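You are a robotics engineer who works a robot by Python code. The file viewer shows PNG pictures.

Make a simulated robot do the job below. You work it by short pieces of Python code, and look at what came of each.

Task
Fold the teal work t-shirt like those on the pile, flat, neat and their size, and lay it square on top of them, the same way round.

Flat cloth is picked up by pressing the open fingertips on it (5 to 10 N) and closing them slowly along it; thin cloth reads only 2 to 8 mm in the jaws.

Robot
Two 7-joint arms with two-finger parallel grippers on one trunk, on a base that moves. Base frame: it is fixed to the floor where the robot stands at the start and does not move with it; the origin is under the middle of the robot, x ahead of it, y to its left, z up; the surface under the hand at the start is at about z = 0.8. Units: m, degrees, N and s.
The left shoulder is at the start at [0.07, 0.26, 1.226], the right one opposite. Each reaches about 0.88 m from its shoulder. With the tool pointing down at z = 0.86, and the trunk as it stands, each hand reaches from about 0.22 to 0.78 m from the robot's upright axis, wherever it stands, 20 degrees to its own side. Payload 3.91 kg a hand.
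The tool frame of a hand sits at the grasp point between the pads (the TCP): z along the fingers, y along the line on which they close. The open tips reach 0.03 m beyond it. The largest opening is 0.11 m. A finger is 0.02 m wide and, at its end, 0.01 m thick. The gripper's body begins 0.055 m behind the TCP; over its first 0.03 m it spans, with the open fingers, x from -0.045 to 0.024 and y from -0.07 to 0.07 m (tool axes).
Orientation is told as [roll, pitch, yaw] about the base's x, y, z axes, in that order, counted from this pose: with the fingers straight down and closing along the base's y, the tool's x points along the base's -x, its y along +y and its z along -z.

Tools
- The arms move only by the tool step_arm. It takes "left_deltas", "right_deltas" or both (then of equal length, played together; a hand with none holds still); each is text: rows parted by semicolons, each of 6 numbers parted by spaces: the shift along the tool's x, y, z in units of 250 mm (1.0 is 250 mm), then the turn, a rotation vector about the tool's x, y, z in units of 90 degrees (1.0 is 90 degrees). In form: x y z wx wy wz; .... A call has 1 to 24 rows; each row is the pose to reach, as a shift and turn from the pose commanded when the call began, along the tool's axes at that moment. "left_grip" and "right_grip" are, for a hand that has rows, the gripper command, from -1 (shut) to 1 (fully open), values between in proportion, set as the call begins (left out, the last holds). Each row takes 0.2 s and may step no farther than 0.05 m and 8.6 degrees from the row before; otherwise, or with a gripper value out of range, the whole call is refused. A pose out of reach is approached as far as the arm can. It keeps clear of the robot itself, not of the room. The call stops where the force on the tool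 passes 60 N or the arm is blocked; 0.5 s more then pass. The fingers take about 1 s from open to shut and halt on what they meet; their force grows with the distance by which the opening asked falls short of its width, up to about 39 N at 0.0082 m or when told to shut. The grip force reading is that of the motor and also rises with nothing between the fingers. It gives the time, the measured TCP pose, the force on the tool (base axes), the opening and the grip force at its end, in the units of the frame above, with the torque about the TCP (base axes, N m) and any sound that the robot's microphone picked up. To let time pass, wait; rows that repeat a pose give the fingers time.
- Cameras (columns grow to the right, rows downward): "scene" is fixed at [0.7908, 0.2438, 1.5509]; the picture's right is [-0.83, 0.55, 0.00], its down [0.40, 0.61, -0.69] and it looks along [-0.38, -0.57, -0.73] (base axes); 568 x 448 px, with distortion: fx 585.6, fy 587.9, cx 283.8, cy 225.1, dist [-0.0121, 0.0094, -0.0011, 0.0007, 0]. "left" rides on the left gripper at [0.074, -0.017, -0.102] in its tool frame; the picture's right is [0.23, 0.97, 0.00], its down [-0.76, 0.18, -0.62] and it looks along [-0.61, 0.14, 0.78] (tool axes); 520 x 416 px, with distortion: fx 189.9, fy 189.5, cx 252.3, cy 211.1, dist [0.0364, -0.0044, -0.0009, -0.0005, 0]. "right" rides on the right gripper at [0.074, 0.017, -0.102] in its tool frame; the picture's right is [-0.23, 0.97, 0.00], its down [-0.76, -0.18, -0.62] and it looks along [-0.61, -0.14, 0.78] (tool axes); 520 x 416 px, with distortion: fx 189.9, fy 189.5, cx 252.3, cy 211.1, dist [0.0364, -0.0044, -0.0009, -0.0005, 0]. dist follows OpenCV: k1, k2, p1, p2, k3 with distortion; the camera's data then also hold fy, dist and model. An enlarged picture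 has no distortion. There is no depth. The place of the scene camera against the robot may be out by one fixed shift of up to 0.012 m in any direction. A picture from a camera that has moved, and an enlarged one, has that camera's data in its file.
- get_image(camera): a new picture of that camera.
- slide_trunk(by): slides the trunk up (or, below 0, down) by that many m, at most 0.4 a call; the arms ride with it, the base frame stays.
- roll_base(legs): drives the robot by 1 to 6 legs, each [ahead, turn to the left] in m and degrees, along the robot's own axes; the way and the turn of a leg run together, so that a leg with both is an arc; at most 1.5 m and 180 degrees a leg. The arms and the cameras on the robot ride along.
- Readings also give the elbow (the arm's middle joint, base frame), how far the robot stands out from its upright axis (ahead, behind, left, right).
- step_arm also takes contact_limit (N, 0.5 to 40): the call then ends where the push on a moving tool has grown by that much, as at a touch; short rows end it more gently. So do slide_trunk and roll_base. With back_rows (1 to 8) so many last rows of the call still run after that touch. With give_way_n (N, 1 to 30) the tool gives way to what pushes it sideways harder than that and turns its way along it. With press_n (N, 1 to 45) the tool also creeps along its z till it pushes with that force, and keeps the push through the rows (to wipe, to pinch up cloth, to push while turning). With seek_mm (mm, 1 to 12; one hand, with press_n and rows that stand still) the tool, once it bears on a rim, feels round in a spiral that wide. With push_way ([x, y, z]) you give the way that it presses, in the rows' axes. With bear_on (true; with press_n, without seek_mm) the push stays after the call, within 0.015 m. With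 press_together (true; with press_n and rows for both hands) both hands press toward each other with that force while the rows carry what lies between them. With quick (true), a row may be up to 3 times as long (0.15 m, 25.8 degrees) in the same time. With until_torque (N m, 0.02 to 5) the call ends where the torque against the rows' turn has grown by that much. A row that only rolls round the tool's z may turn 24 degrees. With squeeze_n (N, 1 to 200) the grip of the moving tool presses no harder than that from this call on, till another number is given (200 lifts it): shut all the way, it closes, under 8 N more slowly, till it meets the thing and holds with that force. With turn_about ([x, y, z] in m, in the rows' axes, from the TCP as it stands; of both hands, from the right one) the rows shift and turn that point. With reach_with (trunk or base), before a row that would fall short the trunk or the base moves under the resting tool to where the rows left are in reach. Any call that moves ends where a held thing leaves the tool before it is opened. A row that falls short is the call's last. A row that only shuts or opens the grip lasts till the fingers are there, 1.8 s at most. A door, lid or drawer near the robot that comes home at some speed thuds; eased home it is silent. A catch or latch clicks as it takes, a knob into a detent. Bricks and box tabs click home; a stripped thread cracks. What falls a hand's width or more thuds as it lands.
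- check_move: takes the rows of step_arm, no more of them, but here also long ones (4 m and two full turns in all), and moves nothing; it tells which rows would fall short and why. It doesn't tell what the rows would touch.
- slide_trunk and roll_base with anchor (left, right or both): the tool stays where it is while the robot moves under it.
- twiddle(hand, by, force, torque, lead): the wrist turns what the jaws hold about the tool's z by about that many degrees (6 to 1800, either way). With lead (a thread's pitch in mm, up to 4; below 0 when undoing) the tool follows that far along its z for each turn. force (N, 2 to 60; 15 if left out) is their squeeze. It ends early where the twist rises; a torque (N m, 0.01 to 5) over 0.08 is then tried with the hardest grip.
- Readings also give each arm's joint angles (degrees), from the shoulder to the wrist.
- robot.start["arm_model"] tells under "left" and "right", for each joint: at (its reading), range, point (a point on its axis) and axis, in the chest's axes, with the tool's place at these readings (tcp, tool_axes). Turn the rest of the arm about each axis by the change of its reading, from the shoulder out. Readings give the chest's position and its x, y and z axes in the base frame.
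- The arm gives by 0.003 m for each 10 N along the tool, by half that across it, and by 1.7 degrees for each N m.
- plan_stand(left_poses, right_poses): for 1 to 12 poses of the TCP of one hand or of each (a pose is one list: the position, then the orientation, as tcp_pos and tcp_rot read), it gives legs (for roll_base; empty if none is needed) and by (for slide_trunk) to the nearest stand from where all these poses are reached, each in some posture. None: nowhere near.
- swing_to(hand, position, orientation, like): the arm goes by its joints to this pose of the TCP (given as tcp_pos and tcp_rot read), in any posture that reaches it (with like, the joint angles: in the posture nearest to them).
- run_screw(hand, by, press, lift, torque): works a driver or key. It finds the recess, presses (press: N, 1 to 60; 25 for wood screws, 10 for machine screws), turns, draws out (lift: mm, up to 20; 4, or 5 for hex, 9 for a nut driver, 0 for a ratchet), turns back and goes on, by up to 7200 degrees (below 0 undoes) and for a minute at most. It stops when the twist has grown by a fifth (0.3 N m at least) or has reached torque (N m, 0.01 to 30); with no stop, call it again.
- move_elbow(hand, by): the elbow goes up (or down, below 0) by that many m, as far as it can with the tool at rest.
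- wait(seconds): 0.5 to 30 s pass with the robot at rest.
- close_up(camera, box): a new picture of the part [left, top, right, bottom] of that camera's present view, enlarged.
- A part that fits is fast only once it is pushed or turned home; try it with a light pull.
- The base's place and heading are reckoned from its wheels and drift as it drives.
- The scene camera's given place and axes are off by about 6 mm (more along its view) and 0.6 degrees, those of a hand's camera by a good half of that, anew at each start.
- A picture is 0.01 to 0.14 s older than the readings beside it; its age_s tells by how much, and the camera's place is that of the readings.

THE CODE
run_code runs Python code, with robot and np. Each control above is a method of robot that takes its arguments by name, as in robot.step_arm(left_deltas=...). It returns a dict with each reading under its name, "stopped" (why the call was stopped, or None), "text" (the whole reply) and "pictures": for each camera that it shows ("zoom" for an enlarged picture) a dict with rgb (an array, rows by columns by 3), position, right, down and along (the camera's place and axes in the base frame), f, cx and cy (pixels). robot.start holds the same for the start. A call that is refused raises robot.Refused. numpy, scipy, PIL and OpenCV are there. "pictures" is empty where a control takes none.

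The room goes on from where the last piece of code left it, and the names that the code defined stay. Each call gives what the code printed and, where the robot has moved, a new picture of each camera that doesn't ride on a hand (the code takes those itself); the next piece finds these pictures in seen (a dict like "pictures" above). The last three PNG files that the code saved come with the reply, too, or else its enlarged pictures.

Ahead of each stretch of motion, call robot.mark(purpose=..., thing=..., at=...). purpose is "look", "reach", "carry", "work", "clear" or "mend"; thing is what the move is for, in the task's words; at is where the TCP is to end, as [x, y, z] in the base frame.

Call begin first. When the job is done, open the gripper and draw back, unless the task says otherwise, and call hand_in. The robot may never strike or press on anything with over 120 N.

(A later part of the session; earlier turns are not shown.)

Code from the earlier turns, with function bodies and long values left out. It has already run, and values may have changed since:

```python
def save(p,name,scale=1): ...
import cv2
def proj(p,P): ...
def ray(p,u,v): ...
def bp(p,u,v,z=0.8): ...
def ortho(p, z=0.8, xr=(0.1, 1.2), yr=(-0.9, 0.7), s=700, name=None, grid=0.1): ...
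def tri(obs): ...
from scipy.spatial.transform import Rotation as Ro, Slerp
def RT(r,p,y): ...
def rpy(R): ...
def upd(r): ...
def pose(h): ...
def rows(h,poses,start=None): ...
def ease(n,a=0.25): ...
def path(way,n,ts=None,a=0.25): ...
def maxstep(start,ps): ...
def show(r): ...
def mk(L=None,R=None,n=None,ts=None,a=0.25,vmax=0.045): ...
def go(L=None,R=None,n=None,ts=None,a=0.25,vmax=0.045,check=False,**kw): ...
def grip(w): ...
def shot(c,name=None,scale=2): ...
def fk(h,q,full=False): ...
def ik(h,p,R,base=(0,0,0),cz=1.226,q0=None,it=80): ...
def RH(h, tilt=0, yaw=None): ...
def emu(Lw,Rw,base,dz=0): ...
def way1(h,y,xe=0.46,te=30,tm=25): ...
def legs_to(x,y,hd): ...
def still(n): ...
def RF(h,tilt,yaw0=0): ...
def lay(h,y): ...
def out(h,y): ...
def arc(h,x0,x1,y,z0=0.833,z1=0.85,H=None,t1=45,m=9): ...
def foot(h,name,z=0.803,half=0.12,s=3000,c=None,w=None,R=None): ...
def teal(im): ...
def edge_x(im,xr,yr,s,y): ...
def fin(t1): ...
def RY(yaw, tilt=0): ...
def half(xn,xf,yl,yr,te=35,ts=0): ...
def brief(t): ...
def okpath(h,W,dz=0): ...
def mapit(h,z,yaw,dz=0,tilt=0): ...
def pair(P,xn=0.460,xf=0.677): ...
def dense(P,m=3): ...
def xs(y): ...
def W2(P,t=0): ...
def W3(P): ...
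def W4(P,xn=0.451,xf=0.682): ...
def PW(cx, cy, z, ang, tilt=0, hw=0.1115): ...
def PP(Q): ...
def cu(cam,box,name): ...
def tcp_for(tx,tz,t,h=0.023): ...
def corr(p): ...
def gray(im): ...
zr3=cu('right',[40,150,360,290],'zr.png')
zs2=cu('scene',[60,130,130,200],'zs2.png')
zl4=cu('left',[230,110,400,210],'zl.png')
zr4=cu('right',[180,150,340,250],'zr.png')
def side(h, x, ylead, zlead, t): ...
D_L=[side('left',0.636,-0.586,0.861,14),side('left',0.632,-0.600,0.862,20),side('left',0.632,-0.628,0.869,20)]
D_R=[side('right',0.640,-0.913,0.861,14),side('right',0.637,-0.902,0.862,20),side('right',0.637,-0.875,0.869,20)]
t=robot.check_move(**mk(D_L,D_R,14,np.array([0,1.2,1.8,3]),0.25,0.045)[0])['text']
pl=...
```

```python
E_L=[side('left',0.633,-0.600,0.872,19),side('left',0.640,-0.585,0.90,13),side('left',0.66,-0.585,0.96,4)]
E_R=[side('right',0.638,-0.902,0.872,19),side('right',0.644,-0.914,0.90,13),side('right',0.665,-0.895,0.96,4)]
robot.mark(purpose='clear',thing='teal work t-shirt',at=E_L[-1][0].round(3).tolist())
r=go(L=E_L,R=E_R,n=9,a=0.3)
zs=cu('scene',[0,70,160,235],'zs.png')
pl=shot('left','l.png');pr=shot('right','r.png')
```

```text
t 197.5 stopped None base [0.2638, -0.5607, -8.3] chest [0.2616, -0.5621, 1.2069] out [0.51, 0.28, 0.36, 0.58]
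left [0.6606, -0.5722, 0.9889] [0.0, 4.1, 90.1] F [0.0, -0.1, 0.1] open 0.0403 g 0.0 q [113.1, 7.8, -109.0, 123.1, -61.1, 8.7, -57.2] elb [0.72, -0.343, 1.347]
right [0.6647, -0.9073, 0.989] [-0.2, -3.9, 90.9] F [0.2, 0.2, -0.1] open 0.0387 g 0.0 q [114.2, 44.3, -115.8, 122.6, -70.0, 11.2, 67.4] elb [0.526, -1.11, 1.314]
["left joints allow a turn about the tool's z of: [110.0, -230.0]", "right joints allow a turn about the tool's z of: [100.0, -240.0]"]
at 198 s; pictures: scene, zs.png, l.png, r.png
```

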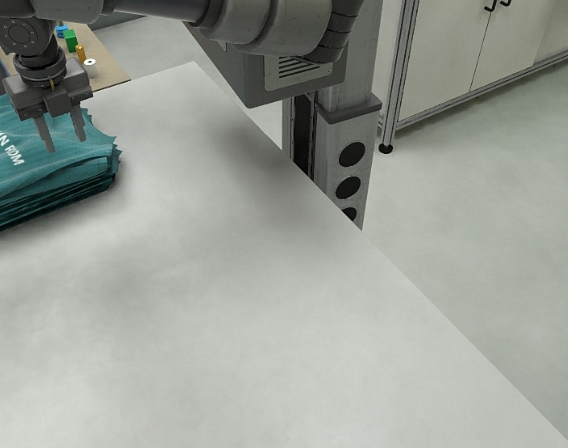

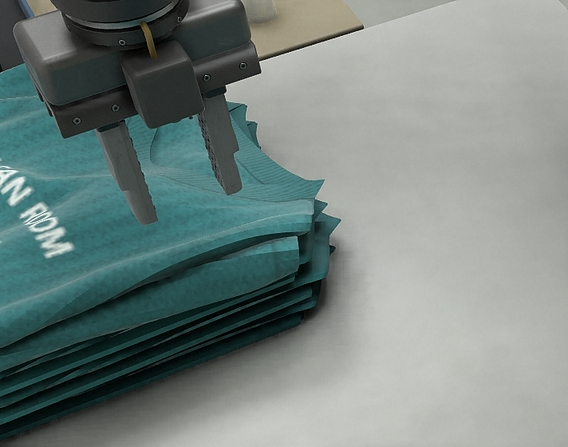

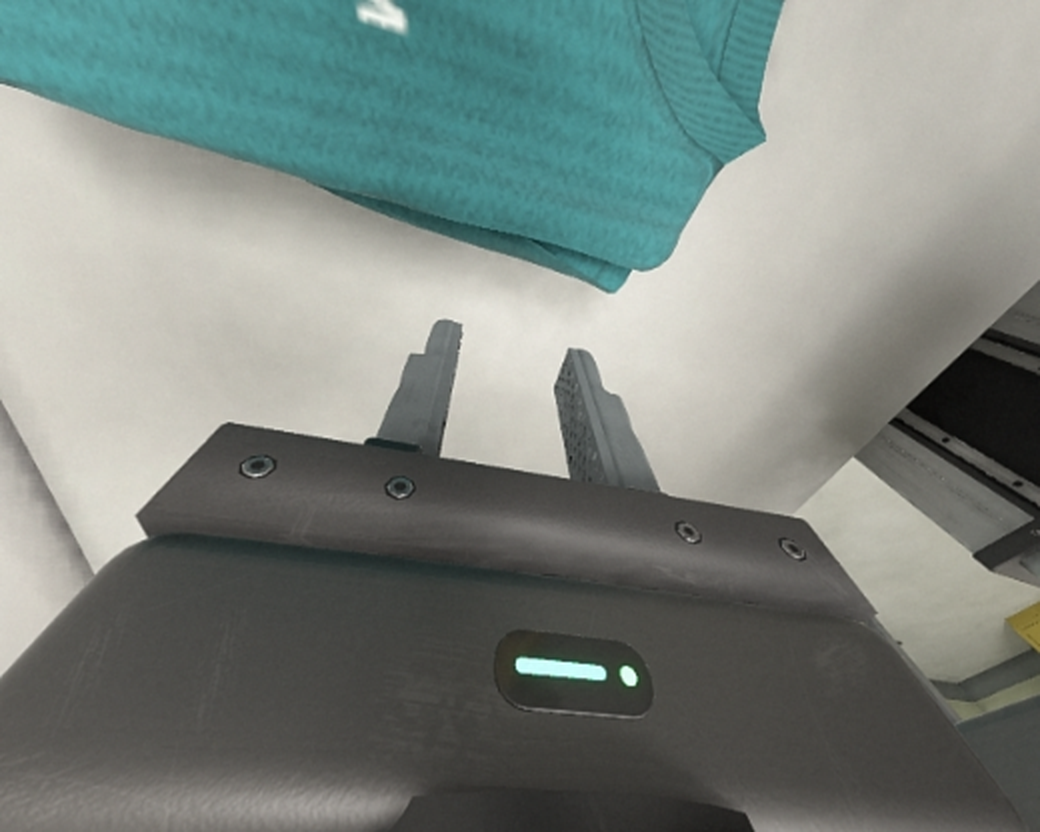

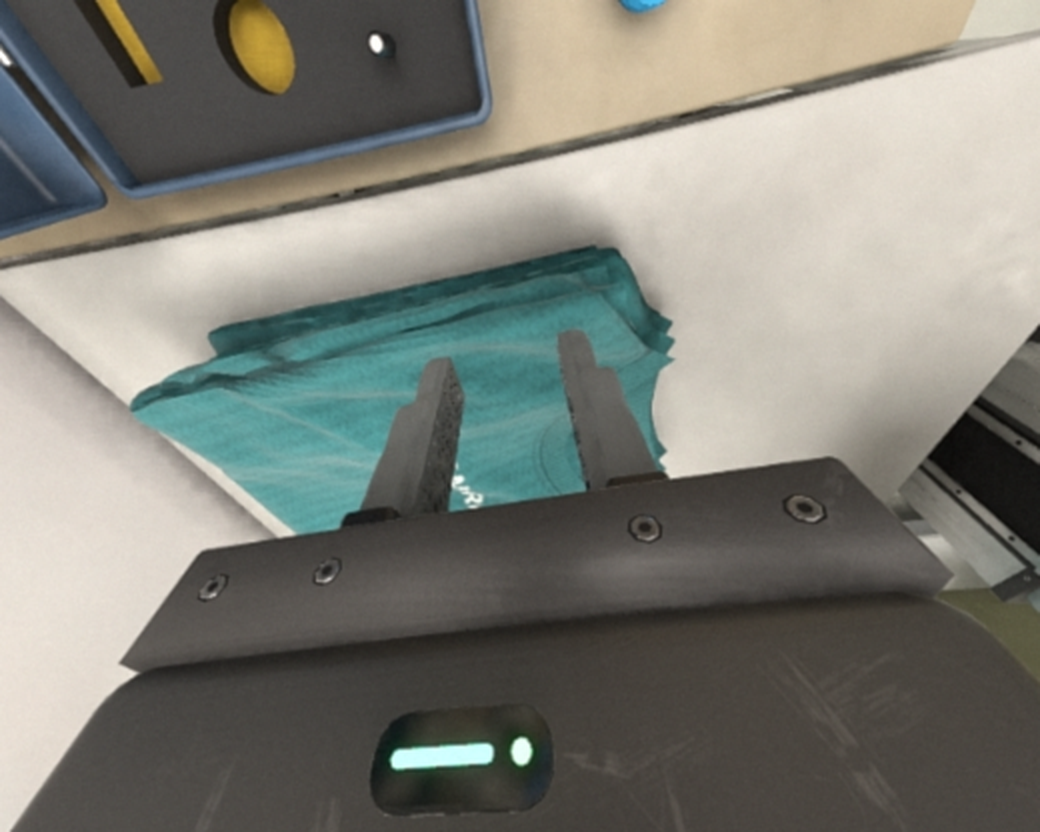

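```python
zs3=cu('scene',[0,130,130,235],'zs.png')
zl5=cu('left',[130,60,400,170],'zl.png')
zr5=cu('right',[55,105,350,270],'zr.png')
for z in (0.865,0.875,0.885):
    print(z,'hem',[bp(pl,u/2,v/2,z).round(3)[:2].tolist() for u,v in((613,293),(520,259),(420,226),(310,181))],'top',[bp(pl,u/2,v/2,z).round(3)[:2].tolist() for u,v in((645,270),(520,236),(380,199),(150,131),(0,84))])
pl_a,pr_a=pl,pr
```

```text
0.865 hem [[0.597, -0.59], [0.656, -0.596], [0.712, -0.6], [0.768, -0.607]] top [[0.584, -0.606], [0.659, -0.608], [0.733, -0.608], [0.837, -0.609], [0.893, -0.611]]
0.875 hem [[0.6, -0.592], [0.657, -0.598], [0.711, -0.602], [0.764, -0.609]] top [[0.588, -0.608], [0.659, -0.609], [0.731, -0.609], [0.83, -0.611], [0.884, -0.612]]
0.885 hem [[0.604, -0.594], [0.658, -0.6], [0.709, -0.603], [0.76, -0.61]] top [[0.592, -0.609], [0.66, -0.61], [0.729, -0.61], [0.823, -0.612], [0.875, -0.614]]
at 198 s; pictures: zs.png, zl.png, zr.png
```

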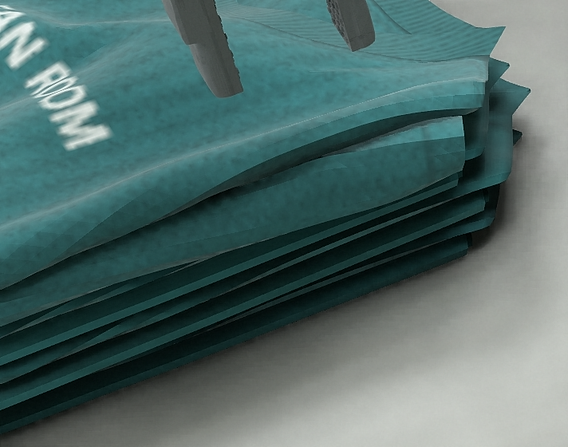

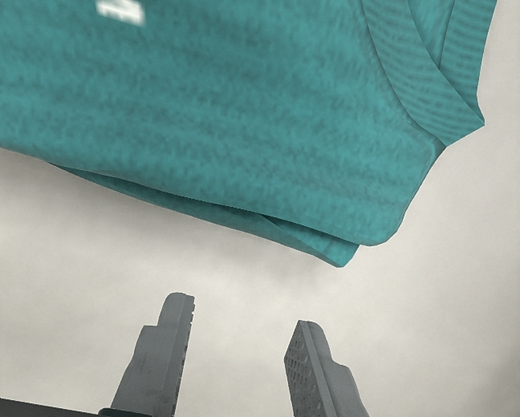

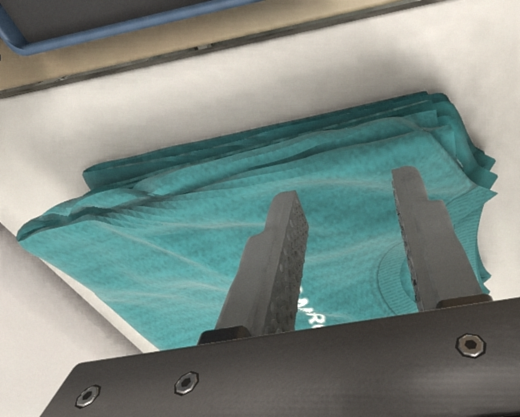

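```python
F_L=[(np.array([0.645,-0.56,1.16]),RT(0,0,90))]
F_R=[(np.array([0.645,-0.87,1.16]),RT(0,0,90))]
t=robot.check_move(**mk(F_L,F_R,8,None,0.3,0.045)[0])['text']; print(t)
if 'every row is in reach' in t:
    robot.mark(purpose='clear',thing='teal work t-shirt',at=[0.645,-0.56,1.16])
    r=go(L=F_L,R=F_R,n=8,a=0.3,left_grip=1,right_grip=1)
    zs=cu('scene',[0,60,150,240],'zs.png')
    pl=shot('left');pr=shot('right')
    zr=cu('right',[85,55,325,250],'zr.png')
    zl=robot.close_up(camera='left',box=[30,0,330,170])['pictures']['zoom']
    ortho(zr,0.88,(0.5,0.97),(-0.96,-0.54),1800,'o_r.png',0.05)
```

```text
every row is in reach
t 199.6 stopped None base [0.2639, -0.5607, -8.3] chest [0.2613, -0.562, 1.205] out [0.5, 0.28, 0.37, 0.53]
left [0.6441, -0.5603, 1.1604] [-0.2, 0.0, 89.5] F [0.1, -0.3, 0.0] open 0.1101 g 0.2 q [134.6, 11.0, -98.9, 119.3, -66.4, 37.6, -59.4] elb [0.643, -0.312, 1.467]
right [0.6448, -0.8707, 1.1603] [0.1, -0.4, 89.9] F [0.0, 0.2, -0.1] open 0.1096 g 0.0 q [142.1, 35.2, -118.3, 122.4, -71.0, 37.2, 74.9] elb [0.474, -1.054, 1.452]
["left joints allow a turn about the tool's z of: [110.0, -230.0]", "right joints allow a turn about the tool's z of: [90.0, -250.0]"]
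at 200 s; pictures: scene, zs.png, zr.png, o_r.png
```

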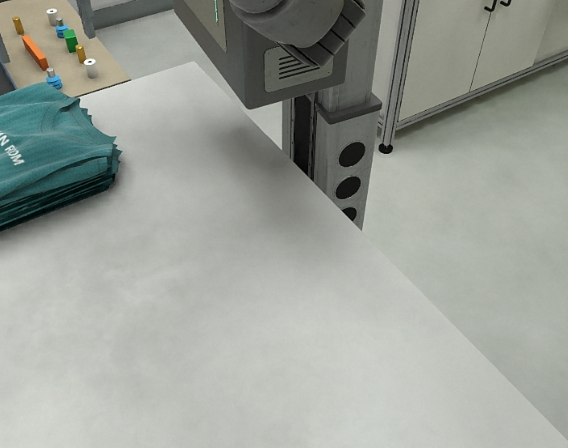

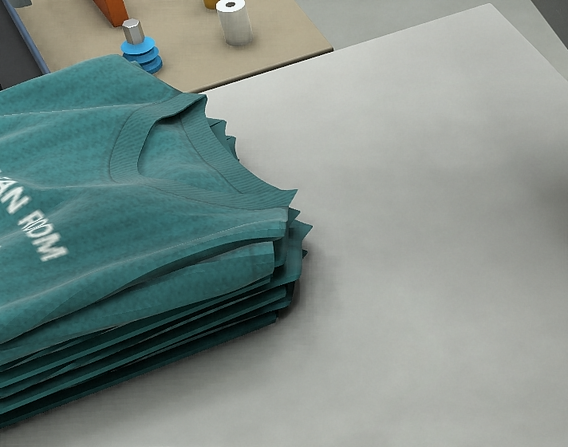

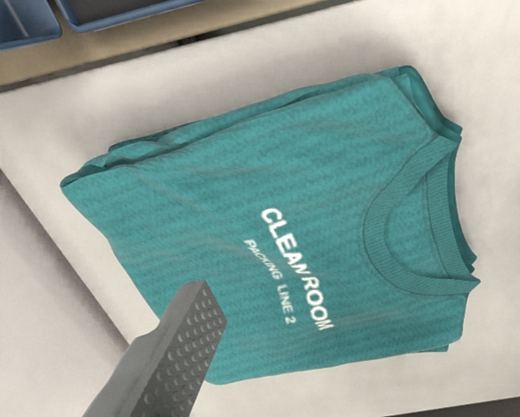

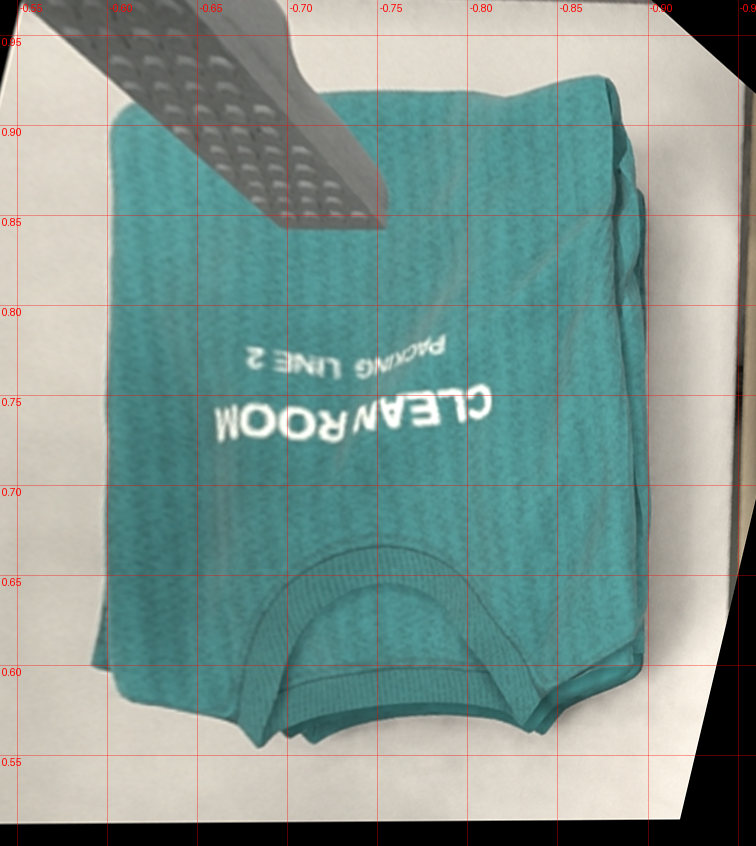

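```python
print('far right corner',tri([(zr,61,183),(zr5,17,237)]))
print('right shoulder',tri([(zr,392,80),(zr5,420,130)]))
print('tips',tri([(zr,481,282),(corr(zs),297,190)]),tri([(zr,459,142),(corr(zs),206,95)]))
print('hem L',tri([(zr,447,351),(zl5,341,267)]))
zr_big=robot.close_up(camera='right',box=[110,80,220,200])['pictures']['zoom']
def sweep(A,B,xr,yr):
    Z=np.arange(0.85,0.93,0.002); C=[]
    for z in Z:
        a=gray(ortho(A,z,xr,yr,1000)); b_=gray(ortho(B,z,xr,yr,1000))
        f=lambda x:cv2.boxFilter(x,-1,(31,31))
        C.append(f(a*b_)/np.sqrt(f(a*a)*f(b_*b_)+1e-6))
    C=np.array(C); H=Z[C.argmax(0)]; M=C.max(0)
    print('     ',' '.join('%6.2f'%(yr[1]-j/1000) for j in range(20,H.shape[1]-10,30)))
    for i in range(20,H.shape[0]-10,35): print('%.2f '%(xr[1]-i/1000),' '.join(('%6.3f'%H[i,j] if M[i,j]>0.55 else '   .  ') for j in range(20,H.shape[1]-10,30)))
sweep(zr,zr5,(0.57,0.93),(-0.9,-0.6)); sweep(zr,zl,(0.57,0.93),(-0.9,-0.6))
save(zl,'zl.png')
```

```text
far right corner (array([ 0.9125, -0.8816,  0.8942]), array([0.0003, 0.0003]))
right shoulder (array([ 0.6157, -0.8869,  0.8685]), array([0.0029, 0.0029]))
tips (array([ 0.5558, -0.6729,  0.8652]), array([0.0047, 0.0047])) (array([ 0.5693, -0.8278,  0.8683]), array([0.0058, 0.0058]))
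hem L (array([ 0.6012, -0.5931,  0.8815]), array([0.0016, 0.0016]))
       -0.62  -0.65  -0.68  -0.71  -0.74  -0.77  -0.80  -0.83  -0.86  -0.89
0.91     .      .      .      .    0.878  0.880  0.882  0.886    .    0.876
0.88     .    0.924    .      .      .    0.900    .    0.892  0.892  0.886
0.84     .      .      .      .      .      .      .    0.892  0.892  0.886
0.81     .      .      .      .      .      .      .    0.894  0.894  0.886
0.77     .      .      .      .      .      .      .      .      .    0.888
0.74     .      .      .      .    0.890    .      .      .      .    0.890
0.70     .      .      .      .      .    0.882    .      .      .    0.888
0.67     .      .      .      .    0.882  0.876    .      .      .    0.904
0.63     .      .      .      .      .      .      .      .      .    0.896
0.59     .      .      .      .      .      .      .    0.872  0.880  0.898
       -0.62  -0.65  -0.68  -0.71  -0.74  -0.77  -0.80  -0.83  -0.86  -0.89
0.91     .    0.930    .      .      .      .      .      .      .      .  
0.88   0.930    .      .      .      .      .      .      .      .      .  
0.84   0.888  0.930    .      .      .      .      .      .      .      .  
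0.81   0.886    .      .      .      .      .      .      .      .      .  
0.77   0.888    .      .      .      .      .      .      .      .      .  
0.74   0.886  0.888    .      .      .      .      .      .      .      .  
0.70     .      .      .      .      .      .      .      .      .      .  
0.67   0.886    .      .      .      .      .      .      .      .      .  
0.63     .    0.880    .      .      .      .      .      .      .      .  
0.59   0.884  0.892  0.868    .      .      .      .      .      .      .
at 200 s; pictures: zl.png
```

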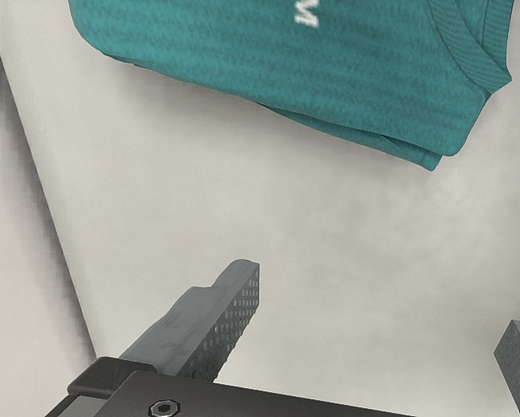

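Request:
hand_in()

```text
Handed in.
```

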